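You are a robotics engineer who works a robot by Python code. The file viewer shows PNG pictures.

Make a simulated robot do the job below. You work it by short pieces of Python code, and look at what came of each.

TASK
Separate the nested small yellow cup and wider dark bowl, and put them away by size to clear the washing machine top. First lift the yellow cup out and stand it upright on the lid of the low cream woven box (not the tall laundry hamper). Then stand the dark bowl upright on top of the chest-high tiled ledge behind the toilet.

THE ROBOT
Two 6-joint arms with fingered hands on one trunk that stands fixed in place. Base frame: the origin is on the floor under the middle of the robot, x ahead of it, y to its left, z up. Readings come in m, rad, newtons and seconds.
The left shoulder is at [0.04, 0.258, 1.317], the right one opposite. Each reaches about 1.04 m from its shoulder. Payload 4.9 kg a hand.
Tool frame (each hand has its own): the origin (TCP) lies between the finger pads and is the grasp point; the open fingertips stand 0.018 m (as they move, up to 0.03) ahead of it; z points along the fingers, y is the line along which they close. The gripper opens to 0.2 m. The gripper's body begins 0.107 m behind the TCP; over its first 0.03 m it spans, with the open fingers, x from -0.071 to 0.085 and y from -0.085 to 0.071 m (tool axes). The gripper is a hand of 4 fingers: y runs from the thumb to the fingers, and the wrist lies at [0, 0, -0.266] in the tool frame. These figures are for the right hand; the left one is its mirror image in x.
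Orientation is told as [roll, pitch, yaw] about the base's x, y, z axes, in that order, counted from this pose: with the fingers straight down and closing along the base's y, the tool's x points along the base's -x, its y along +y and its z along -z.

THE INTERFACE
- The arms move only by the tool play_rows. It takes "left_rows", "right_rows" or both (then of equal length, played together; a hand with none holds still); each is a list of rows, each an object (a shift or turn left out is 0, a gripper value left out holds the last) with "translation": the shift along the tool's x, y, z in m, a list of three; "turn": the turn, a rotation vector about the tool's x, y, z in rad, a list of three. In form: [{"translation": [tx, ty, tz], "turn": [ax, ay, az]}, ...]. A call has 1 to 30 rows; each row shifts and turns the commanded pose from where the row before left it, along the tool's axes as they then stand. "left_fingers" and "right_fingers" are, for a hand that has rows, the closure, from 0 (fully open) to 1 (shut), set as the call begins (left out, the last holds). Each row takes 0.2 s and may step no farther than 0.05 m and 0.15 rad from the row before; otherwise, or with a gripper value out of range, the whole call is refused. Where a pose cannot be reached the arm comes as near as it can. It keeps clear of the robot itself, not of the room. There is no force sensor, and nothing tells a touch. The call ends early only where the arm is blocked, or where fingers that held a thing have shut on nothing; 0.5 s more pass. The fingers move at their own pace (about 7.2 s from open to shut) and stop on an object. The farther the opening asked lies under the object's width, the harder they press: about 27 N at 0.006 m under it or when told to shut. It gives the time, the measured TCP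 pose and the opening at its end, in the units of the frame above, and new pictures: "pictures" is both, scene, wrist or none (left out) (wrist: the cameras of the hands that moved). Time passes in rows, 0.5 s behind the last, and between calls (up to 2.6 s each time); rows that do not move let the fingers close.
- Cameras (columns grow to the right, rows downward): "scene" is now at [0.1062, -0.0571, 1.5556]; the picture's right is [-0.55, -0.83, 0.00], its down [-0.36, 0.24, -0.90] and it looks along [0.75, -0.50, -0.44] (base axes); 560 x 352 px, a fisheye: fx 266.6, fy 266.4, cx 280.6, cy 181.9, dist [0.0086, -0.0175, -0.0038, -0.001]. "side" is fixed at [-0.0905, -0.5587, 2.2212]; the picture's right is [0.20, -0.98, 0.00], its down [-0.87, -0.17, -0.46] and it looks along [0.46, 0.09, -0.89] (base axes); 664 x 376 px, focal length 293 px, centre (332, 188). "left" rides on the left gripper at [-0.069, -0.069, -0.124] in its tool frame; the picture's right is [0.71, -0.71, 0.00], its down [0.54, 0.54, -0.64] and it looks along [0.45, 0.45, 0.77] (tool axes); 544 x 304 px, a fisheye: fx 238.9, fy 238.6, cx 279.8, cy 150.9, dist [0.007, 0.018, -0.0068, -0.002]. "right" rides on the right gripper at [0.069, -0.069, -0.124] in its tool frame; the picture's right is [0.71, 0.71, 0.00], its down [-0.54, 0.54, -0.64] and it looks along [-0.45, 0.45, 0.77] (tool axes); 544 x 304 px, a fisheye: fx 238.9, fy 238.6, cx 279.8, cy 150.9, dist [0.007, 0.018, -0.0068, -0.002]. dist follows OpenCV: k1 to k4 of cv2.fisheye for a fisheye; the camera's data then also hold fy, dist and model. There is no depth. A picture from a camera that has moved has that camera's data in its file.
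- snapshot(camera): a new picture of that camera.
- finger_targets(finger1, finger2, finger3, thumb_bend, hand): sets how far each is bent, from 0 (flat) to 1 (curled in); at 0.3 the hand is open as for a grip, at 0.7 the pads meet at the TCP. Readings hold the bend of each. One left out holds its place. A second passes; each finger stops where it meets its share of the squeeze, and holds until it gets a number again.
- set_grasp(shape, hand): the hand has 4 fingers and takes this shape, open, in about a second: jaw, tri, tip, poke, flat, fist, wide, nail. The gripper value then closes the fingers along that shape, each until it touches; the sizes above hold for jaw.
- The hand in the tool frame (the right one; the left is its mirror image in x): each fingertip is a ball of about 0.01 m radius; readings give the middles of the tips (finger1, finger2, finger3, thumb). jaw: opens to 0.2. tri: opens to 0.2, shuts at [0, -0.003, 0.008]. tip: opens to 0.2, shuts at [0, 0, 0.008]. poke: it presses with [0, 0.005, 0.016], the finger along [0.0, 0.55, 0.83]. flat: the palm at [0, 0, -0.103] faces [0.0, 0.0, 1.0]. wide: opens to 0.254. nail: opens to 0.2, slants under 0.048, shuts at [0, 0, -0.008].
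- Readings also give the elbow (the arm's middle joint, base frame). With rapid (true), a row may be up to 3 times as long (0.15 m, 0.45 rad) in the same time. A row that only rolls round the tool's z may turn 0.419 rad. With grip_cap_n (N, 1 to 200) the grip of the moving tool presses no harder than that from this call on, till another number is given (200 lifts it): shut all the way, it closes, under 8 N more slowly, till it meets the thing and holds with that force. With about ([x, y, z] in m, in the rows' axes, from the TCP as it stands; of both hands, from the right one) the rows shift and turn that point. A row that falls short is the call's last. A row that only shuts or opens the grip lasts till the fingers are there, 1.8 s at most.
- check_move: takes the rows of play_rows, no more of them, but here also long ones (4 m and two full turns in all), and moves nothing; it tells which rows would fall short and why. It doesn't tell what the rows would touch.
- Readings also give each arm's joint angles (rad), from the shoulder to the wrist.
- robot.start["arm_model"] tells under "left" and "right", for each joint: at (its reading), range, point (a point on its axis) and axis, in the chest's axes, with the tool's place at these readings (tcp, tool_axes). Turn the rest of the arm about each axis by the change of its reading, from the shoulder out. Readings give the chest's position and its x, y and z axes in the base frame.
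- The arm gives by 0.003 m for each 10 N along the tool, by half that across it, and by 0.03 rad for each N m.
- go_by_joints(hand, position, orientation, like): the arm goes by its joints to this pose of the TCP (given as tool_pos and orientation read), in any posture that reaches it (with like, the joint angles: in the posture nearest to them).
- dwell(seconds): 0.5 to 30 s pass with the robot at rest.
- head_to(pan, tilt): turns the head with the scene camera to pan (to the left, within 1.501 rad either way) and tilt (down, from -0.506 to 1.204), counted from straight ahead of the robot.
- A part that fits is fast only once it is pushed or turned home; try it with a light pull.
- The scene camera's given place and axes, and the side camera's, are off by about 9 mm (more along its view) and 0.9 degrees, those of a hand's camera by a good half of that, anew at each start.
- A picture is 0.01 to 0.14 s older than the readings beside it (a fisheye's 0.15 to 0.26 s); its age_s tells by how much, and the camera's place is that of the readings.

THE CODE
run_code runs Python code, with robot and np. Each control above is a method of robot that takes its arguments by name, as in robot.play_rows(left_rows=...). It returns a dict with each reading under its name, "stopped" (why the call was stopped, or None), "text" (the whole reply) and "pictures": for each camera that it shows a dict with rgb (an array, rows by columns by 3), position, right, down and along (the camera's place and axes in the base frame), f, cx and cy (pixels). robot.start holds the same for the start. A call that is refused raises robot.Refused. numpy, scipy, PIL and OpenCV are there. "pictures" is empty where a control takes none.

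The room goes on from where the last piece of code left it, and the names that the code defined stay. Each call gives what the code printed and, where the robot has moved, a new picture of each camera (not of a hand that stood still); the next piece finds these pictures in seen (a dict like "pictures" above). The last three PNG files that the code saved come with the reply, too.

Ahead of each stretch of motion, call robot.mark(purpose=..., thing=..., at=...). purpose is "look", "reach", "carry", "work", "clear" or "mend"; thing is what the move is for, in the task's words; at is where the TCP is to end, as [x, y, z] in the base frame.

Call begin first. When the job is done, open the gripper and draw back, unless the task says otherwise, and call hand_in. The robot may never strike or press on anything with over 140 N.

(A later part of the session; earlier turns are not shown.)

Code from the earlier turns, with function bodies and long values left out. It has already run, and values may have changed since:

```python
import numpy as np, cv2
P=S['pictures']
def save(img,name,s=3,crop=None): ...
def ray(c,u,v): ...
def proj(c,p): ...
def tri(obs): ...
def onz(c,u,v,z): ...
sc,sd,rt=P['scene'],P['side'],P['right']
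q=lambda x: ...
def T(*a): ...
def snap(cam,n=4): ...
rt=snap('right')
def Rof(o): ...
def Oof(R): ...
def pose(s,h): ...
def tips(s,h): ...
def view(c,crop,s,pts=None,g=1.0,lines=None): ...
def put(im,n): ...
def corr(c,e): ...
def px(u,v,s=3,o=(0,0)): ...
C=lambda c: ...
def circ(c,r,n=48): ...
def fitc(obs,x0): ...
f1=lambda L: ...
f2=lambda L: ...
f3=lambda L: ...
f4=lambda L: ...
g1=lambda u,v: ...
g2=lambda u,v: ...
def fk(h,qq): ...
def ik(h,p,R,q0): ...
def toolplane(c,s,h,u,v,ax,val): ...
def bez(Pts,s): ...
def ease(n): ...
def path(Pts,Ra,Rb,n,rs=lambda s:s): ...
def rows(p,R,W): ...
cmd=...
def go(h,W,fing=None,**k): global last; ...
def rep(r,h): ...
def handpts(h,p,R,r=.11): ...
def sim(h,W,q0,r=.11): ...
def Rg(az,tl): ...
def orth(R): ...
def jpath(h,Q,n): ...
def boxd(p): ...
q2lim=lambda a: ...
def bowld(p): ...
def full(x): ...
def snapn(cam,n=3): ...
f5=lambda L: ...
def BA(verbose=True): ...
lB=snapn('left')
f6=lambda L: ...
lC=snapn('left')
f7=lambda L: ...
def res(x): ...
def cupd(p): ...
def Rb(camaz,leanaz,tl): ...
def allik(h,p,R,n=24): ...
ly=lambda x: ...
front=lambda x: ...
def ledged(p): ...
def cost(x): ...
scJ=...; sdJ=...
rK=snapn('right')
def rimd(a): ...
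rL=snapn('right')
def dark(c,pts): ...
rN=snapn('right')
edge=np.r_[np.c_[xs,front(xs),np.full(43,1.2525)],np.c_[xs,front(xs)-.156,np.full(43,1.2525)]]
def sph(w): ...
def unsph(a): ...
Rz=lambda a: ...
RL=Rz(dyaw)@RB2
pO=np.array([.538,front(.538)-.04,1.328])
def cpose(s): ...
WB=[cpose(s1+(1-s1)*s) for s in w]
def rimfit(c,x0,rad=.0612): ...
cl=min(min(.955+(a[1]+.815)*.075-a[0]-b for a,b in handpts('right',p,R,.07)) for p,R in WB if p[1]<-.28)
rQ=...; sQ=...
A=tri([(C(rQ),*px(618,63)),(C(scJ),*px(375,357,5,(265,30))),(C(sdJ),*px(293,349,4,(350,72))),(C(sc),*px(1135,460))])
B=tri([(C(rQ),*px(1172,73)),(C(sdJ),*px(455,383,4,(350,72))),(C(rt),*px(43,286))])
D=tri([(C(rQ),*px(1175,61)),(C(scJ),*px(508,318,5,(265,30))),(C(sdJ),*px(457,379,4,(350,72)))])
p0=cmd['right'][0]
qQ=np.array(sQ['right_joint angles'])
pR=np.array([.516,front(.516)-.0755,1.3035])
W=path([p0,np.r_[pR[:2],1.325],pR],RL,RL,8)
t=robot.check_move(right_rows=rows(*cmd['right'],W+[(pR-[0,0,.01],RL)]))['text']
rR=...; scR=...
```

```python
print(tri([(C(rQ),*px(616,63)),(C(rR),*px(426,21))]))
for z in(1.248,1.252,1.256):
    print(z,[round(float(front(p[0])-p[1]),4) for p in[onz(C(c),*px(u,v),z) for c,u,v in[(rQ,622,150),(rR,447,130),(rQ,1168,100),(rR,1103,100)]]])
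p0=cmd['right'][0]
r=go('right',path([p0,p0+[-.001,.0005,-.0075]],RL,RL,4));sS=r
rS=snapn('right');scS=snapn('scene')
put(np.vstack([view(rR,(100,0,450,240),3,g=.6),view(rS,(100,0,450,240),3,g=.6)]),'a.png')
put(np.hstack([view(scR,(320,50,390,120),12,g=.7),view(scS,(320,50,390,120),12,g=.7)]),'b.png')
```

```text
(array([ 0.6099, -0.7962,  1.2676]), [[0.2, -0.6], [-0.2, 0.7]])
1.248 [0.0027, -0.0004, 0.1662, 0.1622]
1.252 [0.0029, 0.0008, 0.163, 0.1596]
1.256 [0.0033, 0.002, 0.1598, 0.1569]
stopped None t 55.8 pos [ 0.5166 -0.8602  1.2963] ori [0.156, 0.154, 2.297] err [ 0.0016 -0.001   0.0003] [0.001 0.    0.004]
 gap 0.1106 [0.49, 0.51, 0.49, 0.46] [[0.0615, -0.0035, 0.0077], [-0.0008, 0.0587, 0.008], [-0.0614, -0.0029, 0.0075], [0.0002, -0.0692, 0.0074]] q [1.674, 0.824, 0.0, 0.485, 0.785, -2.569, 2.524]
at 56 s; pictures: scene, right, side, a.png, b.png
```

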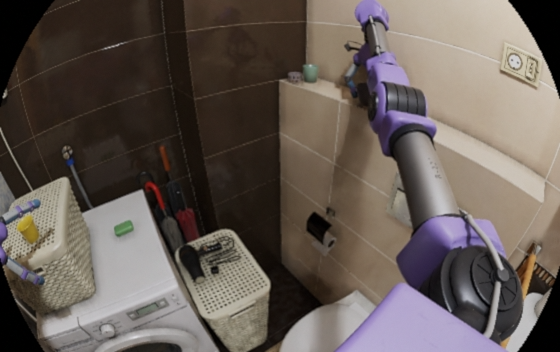

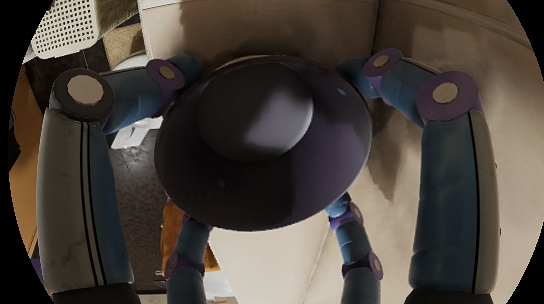

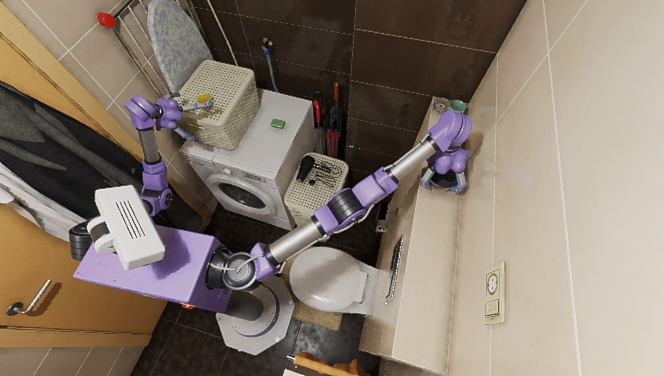

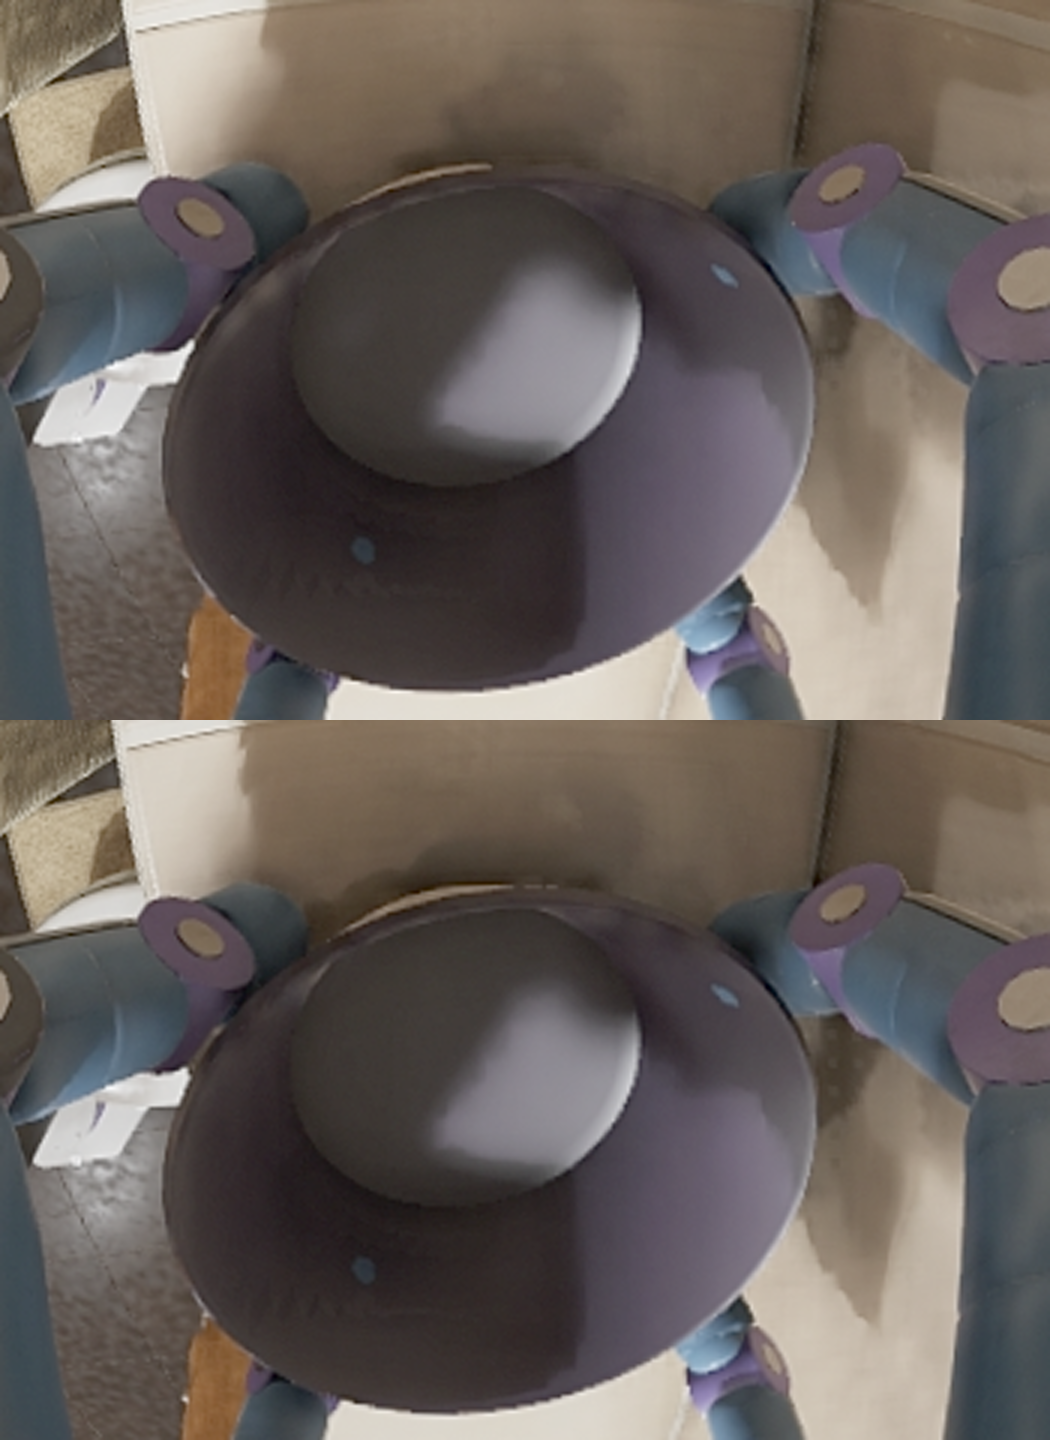

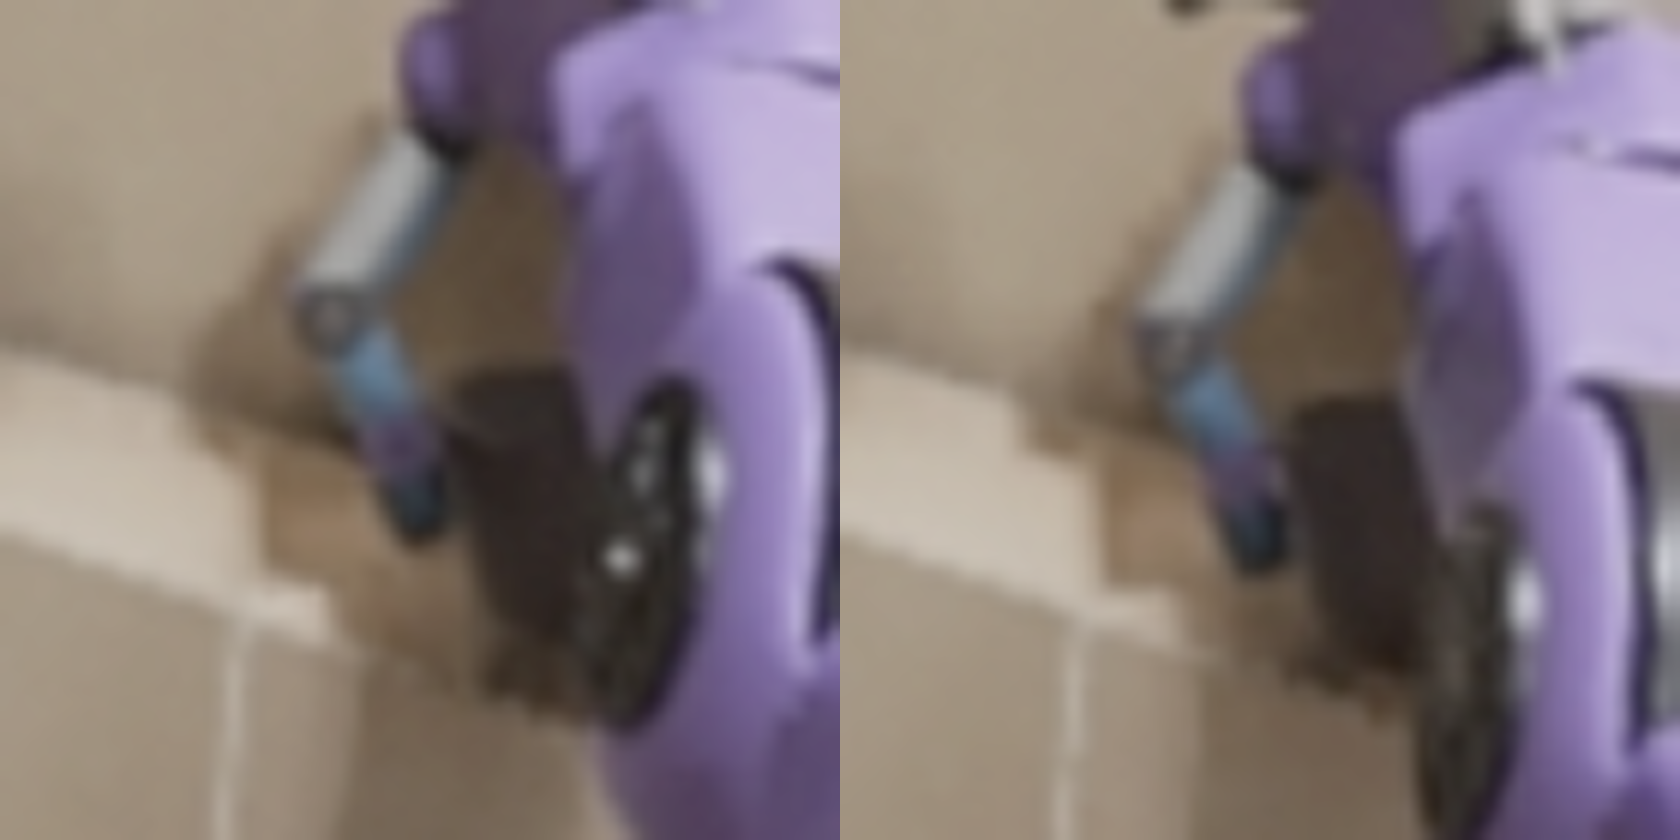

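```python
pEnd=np.array([.60,-.66,1.375])
robot.mark(purpose="clear",thing="dark bowl",at=pEnd.tolist())
p0=cmd['right'][0]
r=go('right',[(p0+[0,.001,-.001],RL),(p0+[0,.003,-.001],RL)],fing=.285);sT=r
rT=snapn('right')
bF=rimfit(rT,[.518,-.853,1.312,0,0]);print(bF)
put(np.vstack([view(rS,(100,0,450,240),3,g=.6),view(rT,(100,0,450,240),3,g=.6)]),'a.png')
bc=np.array([.518,-.853]);p0=cmd['right'][0];qq=np.array(r['right_joint angles'])
def rimd2(a):
    rr=np.hypot(*(a[:2]-bc));z=np.clip(a[2],1.251,1.3125);return np.hypot(rr-(.06-(1.3125-z)*.27),a[2]-z)
W=path([p0,p0+[-.003,.004,.045],p0+[-.005,.02,.075],p0+[.03,.10,.08],pEnd+[.03,0,0]],RL,RL,14)
for p,R in W:
    qq,e=ik('right',p,R,qq);T_=p+np.array(r['right_fingertips'])@R.T
    print(p.round(3),qq.round(2),round(e,4),[round(float(rimd2(a))-.012,3) for a in T_])
print(robot.check_move(right_rows=rows(*cmd['right'],W))['text'])
```

```text
stopped None t 56.6 pos [ 0.5173 -0.8562  1.2952] ori [0.157, 0.154, 2.297] err [ 0.0023 -0.      0.0002] [0.001 0.001 0.004]
 gap 0.1415 [0.41, 0.41, 0.41, 0.42] [[0.0806, 0.0001, 0.0076], [-0.0005, 0.0813, 0.0081], [-0.0807, -0.0003, 0.0075], [-0.0005, -0.0807, 0.0084]] q [1.642, 0.827, 0.0, 0.522, 0.84, -2.609, 2.56]
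(array([ 0.5171, -0.8483,  1.3129,  0.0143,  0.0212]), np.float64(0.25), 28)
[ 0.515 -0.856  1.301] [ 1.65  0.83  0.    0.53  0.85 -2.64  2.58] 0.0 [0.01, 0.016, 0.016, 0.011]
[ 0.514 -0.854  1.31 ] [ 1.68  0.82  0.    0.5   0.82 -2.63  2.57] 0.0 [0.007, 0.013, 0.015, 0.009]
[ 0.514 -0.851  1.32 ] [ 1.72  0.81  0.    0.48  0.8  -2.64  2.57] 0.0 [0.009, 0.015, 0.014, 0.008]
[ 0.514 -0.847  1.331] [ 1.75  0.8   0.    0.47  0.79 -2.66  2.59] 0.0 [0.015, 0.019, 0.014, 0.009]
[ 0.516 -0.839  1.342] [ 1.76  0.78  0.    0.48  0.82 -2.71  2.64] 0.0 [0.023, 0.025, 0.02, 0.016]
[ 0.52  -0.827  1.351] [ 1.76  0.77  0.    0.51  0.91 -2.81  2.73] 0.0 [0.032, 0.032, 0.031, 0.031]
[ 0.527 -0.81   1.359] [ 1.78  0.74  0.    0.5   0.94 -2.86  2.8 ] 0.003 [0.04, 0.04, 0.045, 0.05]
[ 0.537 -0.79   1.366] [ 1.82  0.7   0.    0.45  0.91 -2.86  2.83] 0.0081 [0.047, 0.048, 0.062, 0.073]
[ 0.551 -0.766  1.37 ] [ 1.85  0.66  0.    0.41  0.9  -2.86  2.86] 0.0126 [0.057, 0.052, 0.082, 0.1]
[ 0.567 -0.741  1.373] [ 1.87  0.62  0.    0.37  0.89 -2.86  2.91] 0.0156 [0.072, 0.053, 0.106, 0.129]
[ 0.585 -0.716  1.374] [ 1.88  0.57  0.    0.34  0.89 -2.86  2.96] 0.0167 [0.093, 0.059, 0.131, 0.16]
[ 0.603 -0.692  1.375] [ 1.88  0.54  0.    0.32  0.9  -2.86  3.  ] 0.0159 [0.117, 0.072, 0.155, 0.188]
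[ 0.619 -0.673  1.375] [ 1.89  0.5   0.    0.29  0.86 -2.82  3.  ] 0.0144 [0.138, 0.087, 0.176, 0.213]
[ 0.63  -0.66   1.375] [ 1.9   0.48  0.    0.27  0.83 -2.79  3.  ] 0.0126 [0.153, 0.099, 0.191, 0.23]
right hand would fall short: row 8, 9, 10, 11 (row 8: joint 5 at its end (1 is at the shoulder); short by 0.023 m and 0.0 rad; no clear posture reaches the last pose from here; it does with the tool turned by [-0.017, -0.262, 0.052] rad about the base axes)
right fingertips at the last pose, as now bent (base frame): [[0.683, -0.722, 1.38], [0.569, -0.714, 1.38], [0.577, -0.602, 1.355], [0.692, -0.611, 1.355]]
at 57 s; pictures: scene, right, side, a.png
```

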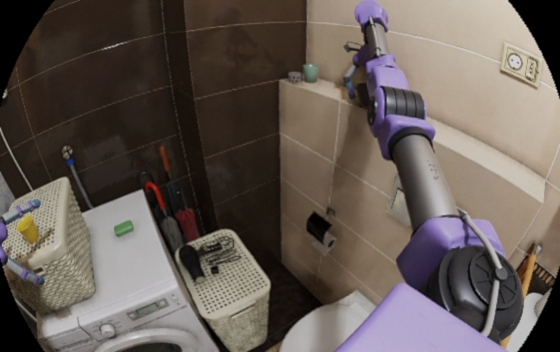

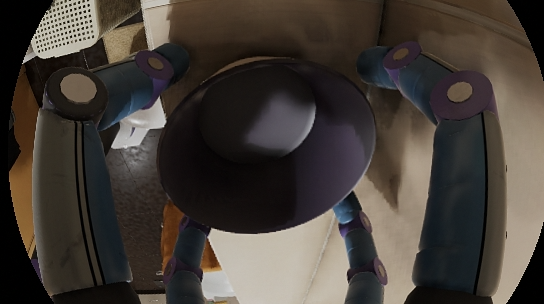

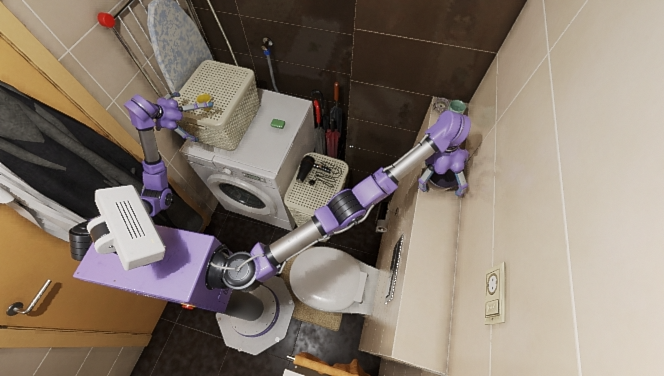

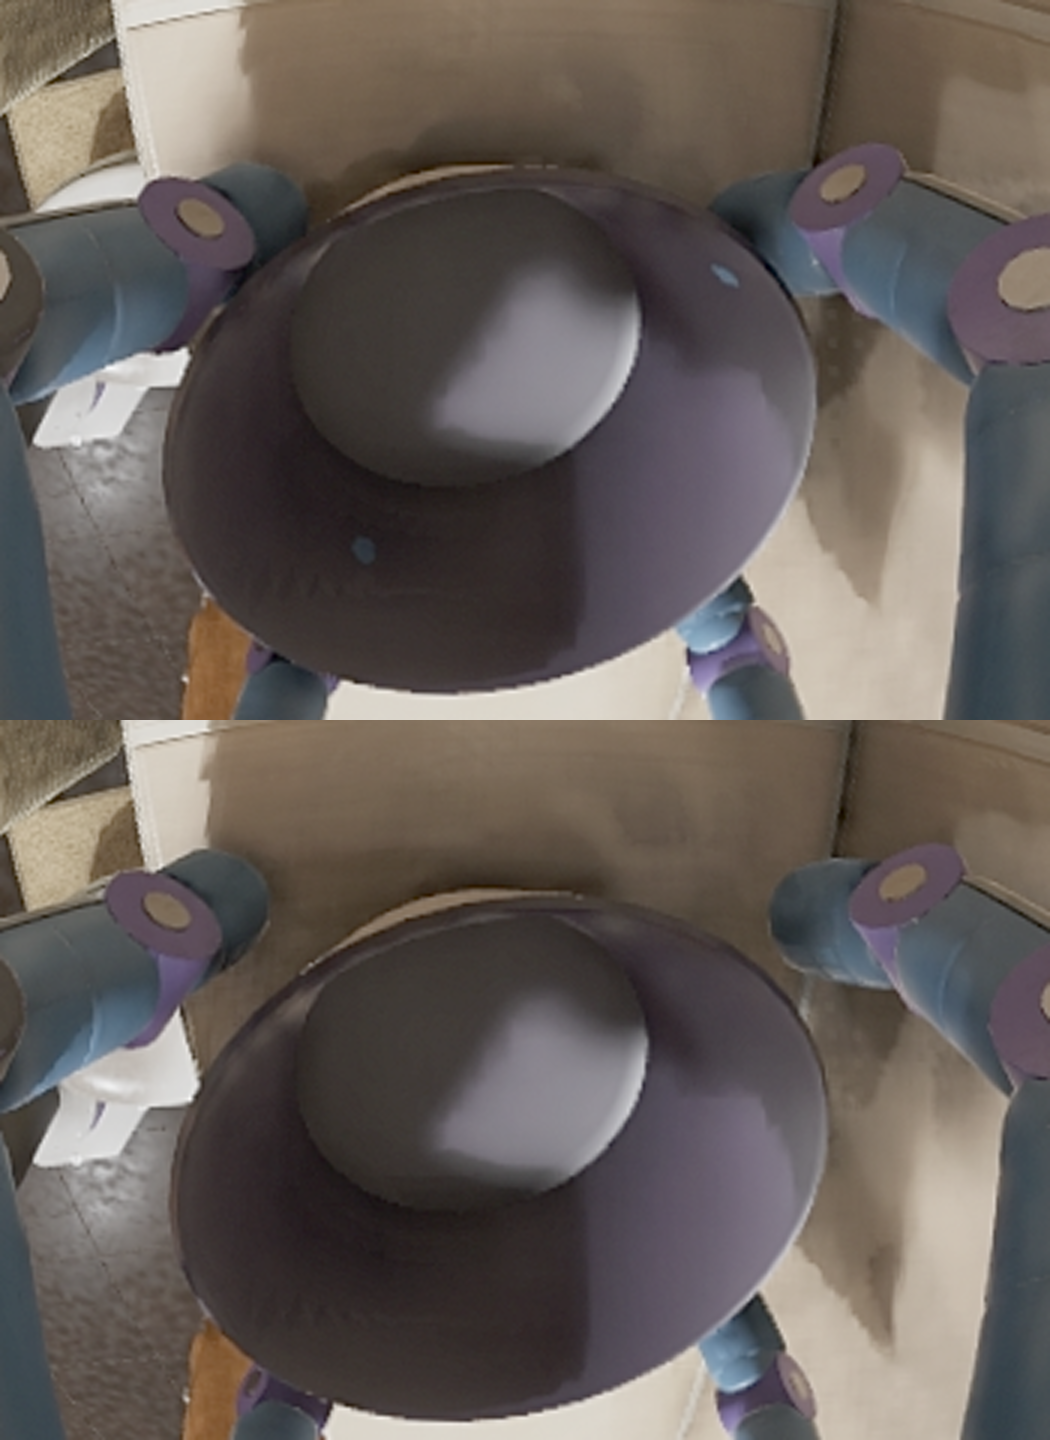

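```python
bc=np.array([.517,-.8505])
qT,_=ik('right',p0,RL,np.array(sT['right_joint angles']))
qa,e1=ik('right',p0+[-.001,.008,.04],RL,qT);qb,e2=ik('right',p0+[.0,.03,.07],RL,qa);print(qa.round(2),qb.round(2),e1,e2)
qe=np.array([1.58,.45,0,.85,.85,-2.65,2.6])
QQ=[qT,qa,qb,qe+[.2,.1,0,-.25,0,0,0],qe]
W=jpath('right',QQ,15)
mins=[]
for p,R in W:
    T_=p+np.array(sT['right_fingertips'])@R.T;c_=[round(float(rimd2(a))-.012,3) for a in T_];mins.append(min(c_))
    print(p.round(3),c_,round(min(ledged(a)-.012 for a in T_),3))
rr=rows(*cmd['right'],W);mt=max(np.linalg.norm(x['translation']) for x in rr);print(mt)
t=robot.check_move(right_rows=rr)['text'];print(t)
if t.startswith('every') and min(mins)>.005 and mt<.05 and W[-1][0][0]<.76:
    robot.mark(purpose="clear",thing="dark bowl",at=W[-1][0].tolist())
    r=go('right',W);sU=r
    rU=snapn('right');scU=snapn('scene');sdU=snapn('side');lU=snapn('left')
    put(view(scU,(0,0,560,352),3),'a.png')
    put(np.vstack([view(P['side'],(100,20,560,300),3),view(sdU,(100,20,560,300),3)]),'b.png')
    put(np.vstack([view(C(rU),(0,0,544,304),2,np.r_[edge,circ([*bc,1.313],.0612)]),view(lU,(0,0,544,304),2)]),'c.png')
```

```text
[ 1.79  0.79  0.    0.43  0.72 -2.61  2.55] [ 1.81  0.76  0.    0.48  0.88 -2.81  2.72] 2.4015661628922833e-08 9.122141706651825e-09
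[ 0.515 -0.855  1.3  ] [0.013, 0.016, 0.013, 0.011] 0.012
[ 0.516 -0.853  1.307] [0.01, 0.013, 0.013, 0.011] 0.017
[ 0.517 -0.85   1.315] [0.01, 0.01, 0.012, 0.012] 0.021
[ 0.52  -0.844  1.326] [0.014, 0.011, 0.011, 0.015] 0.026
[ 0.527 -0.836  1.337] [0.024, 0.017, 0.013, 0.024] 0.035
[ 0.538 -0.824  1.35 ] [0.038, 0.031, 0.021, 0.043] 0.046
[ 0.555 -0.808  1.364] [0.058, 0.053, 0.035, 0.07] 0.062
[ 0.575 -0.788  1.377] [0.083, 0.076, 0.054, 0.101] 0.081
[ 0.6   -0.765  1.389] [0.113, 0.071, 0.078, 0.137] 0.104
[ 0.625 -0.74   1.398] [0.146, 0.079, 0.105, 0.173] 0.13
[ 0.648 -0.714  1.404] [0.179, 0.096, 0.132, 0.208] 0.142
[ 0.669 -0.69   1.406] [0.207, 0.116, 0.156, 0.238] 0.148
[ 0.684 -0.67   1.404] [0.23, 0.133, 0.176, 0.261] 0.153
[ 0.695 -0.655  1.4  ] [0.245, 0.145, 0.19, 0.277] 0.156
[ 0.701 -0.646  1.396] [0.254, 0.152, 0.198, 0.287] 0.158
0.03699112408386227
every row is in reach
right fingertips at the last pose, as now bent (base frame): [[0.769, -0.683, 1.423], [0.66, -0.716, 1.405], [0.638, -0.615, 1.356], [0.747, -0.582, 1.374]]
stopped None t 60.1 pos [ 0.7015 -0.6464  1.3961] ori [0.215, 0.423, 2.657] err [ 0.0005 -0.0006 -0.0003] [ 0.003  0.005 -0.   ]
 gap 0.1423 [0.41, 0.41, 0.41, 0.42] [[0.0806, 0.0001, 0.0076], [-0.0005, 0.0813, 0.0081], [-0.0822, 0.0004, 0.0085], [-0.0005, -0.0807, 0.0084]] q [1.592, 0.449, 0.0, 0.829, 0.831, -2.632, 2.583]
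at 60 s; pictures: scene, right, side, a.png, b.png, c.png
```

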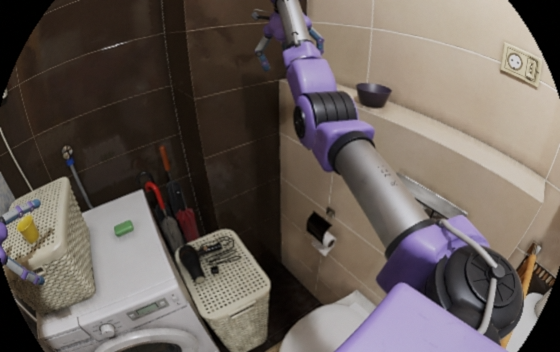

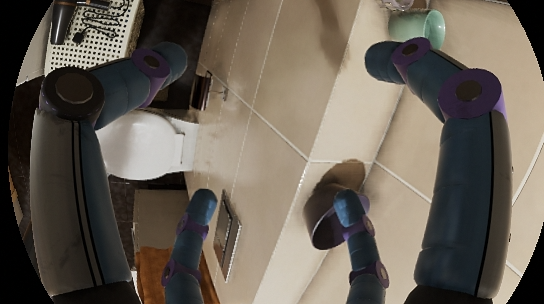

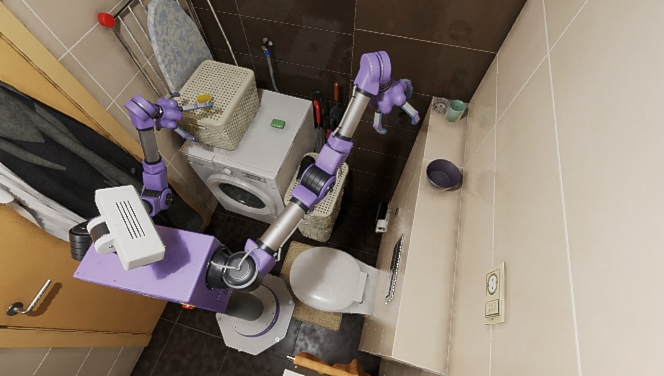

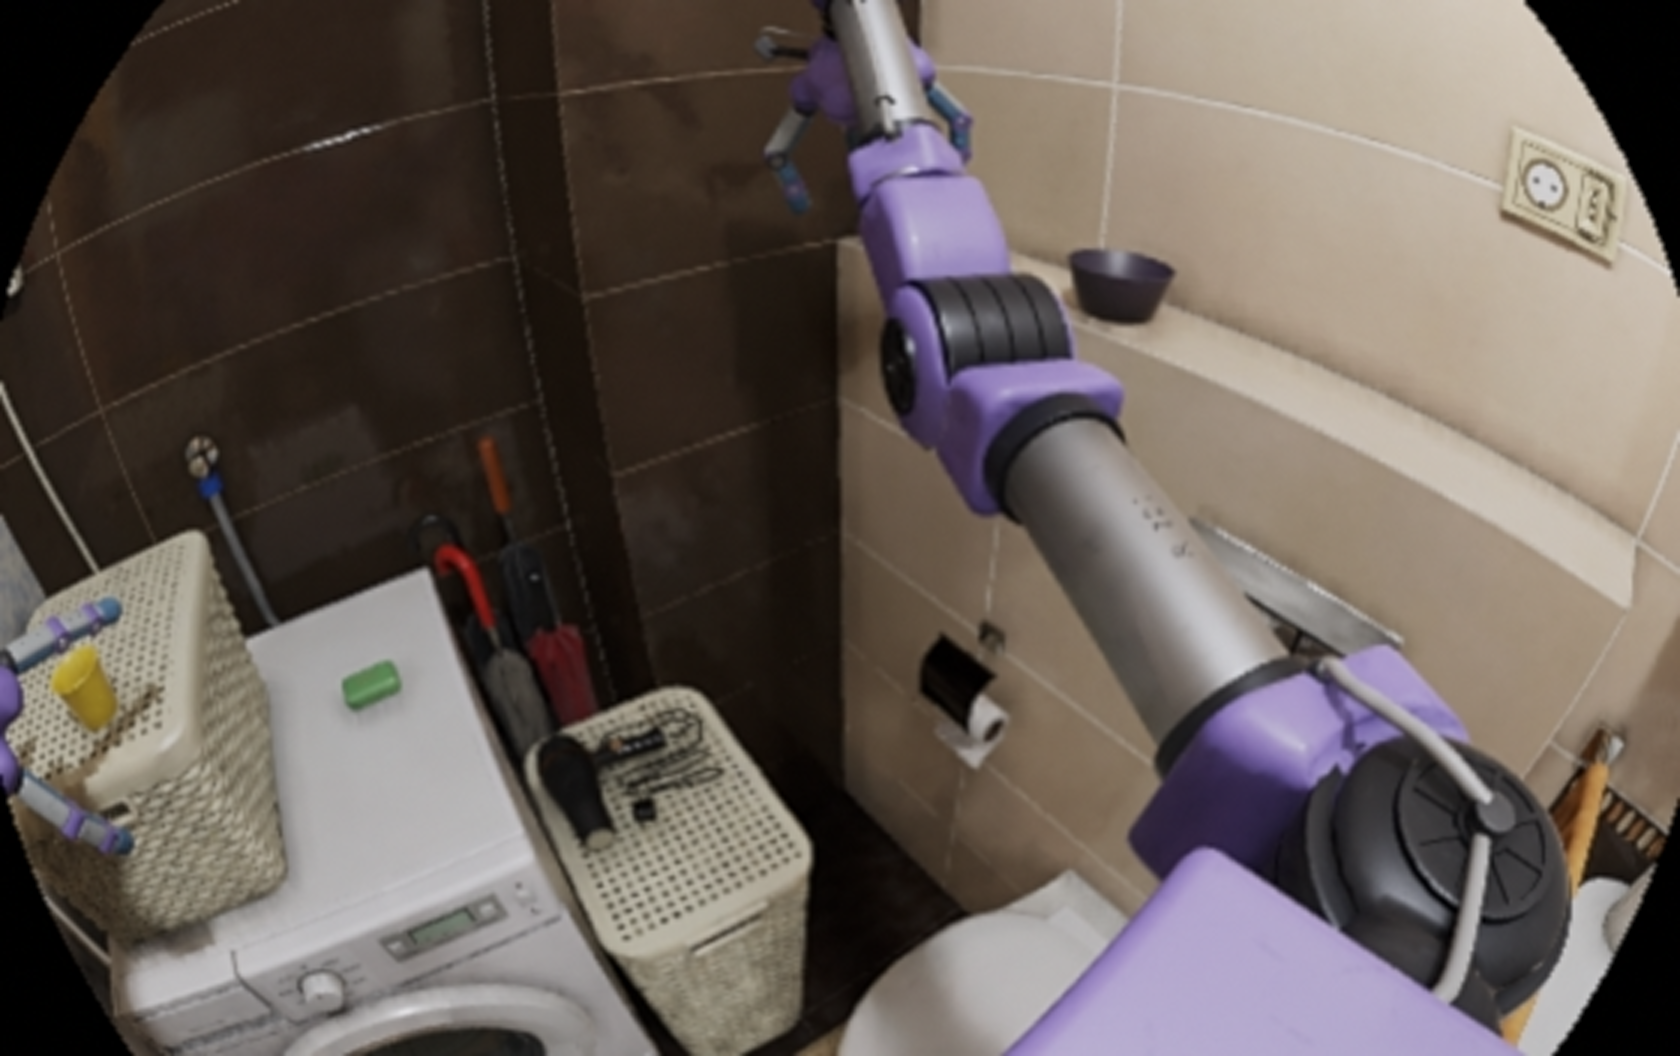

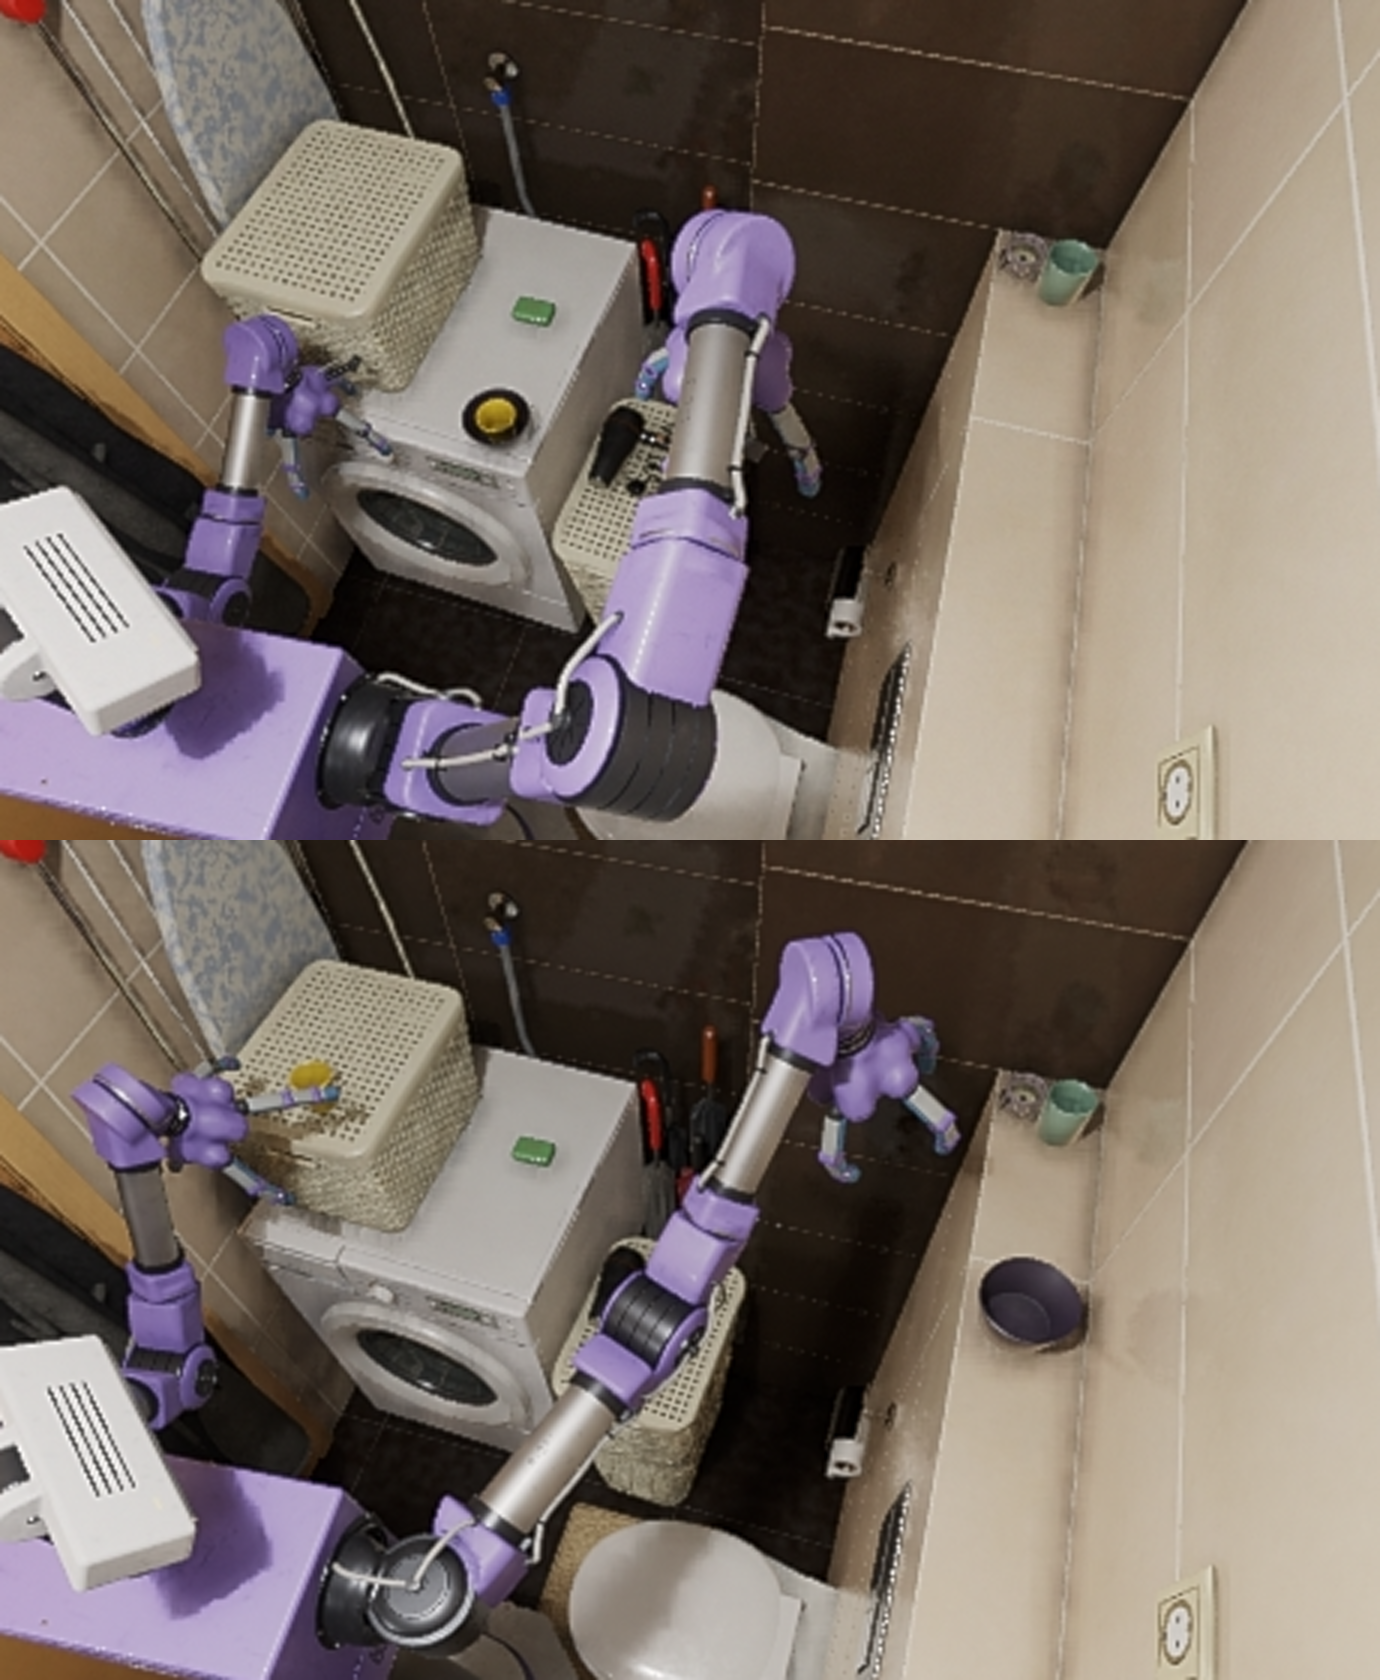

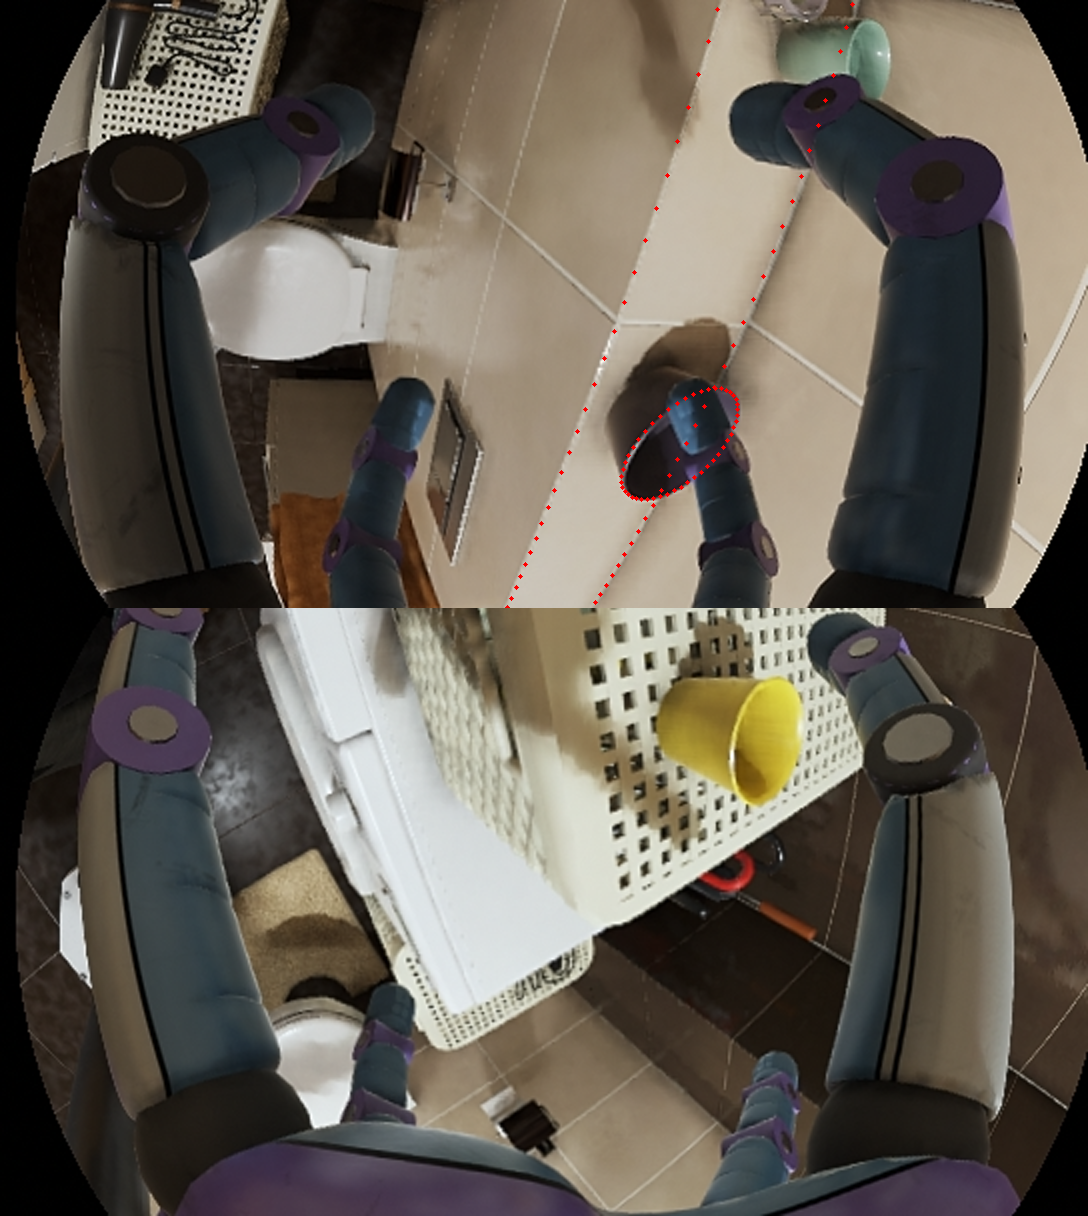

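Request:
hand_in()

```text
Handed in.
```

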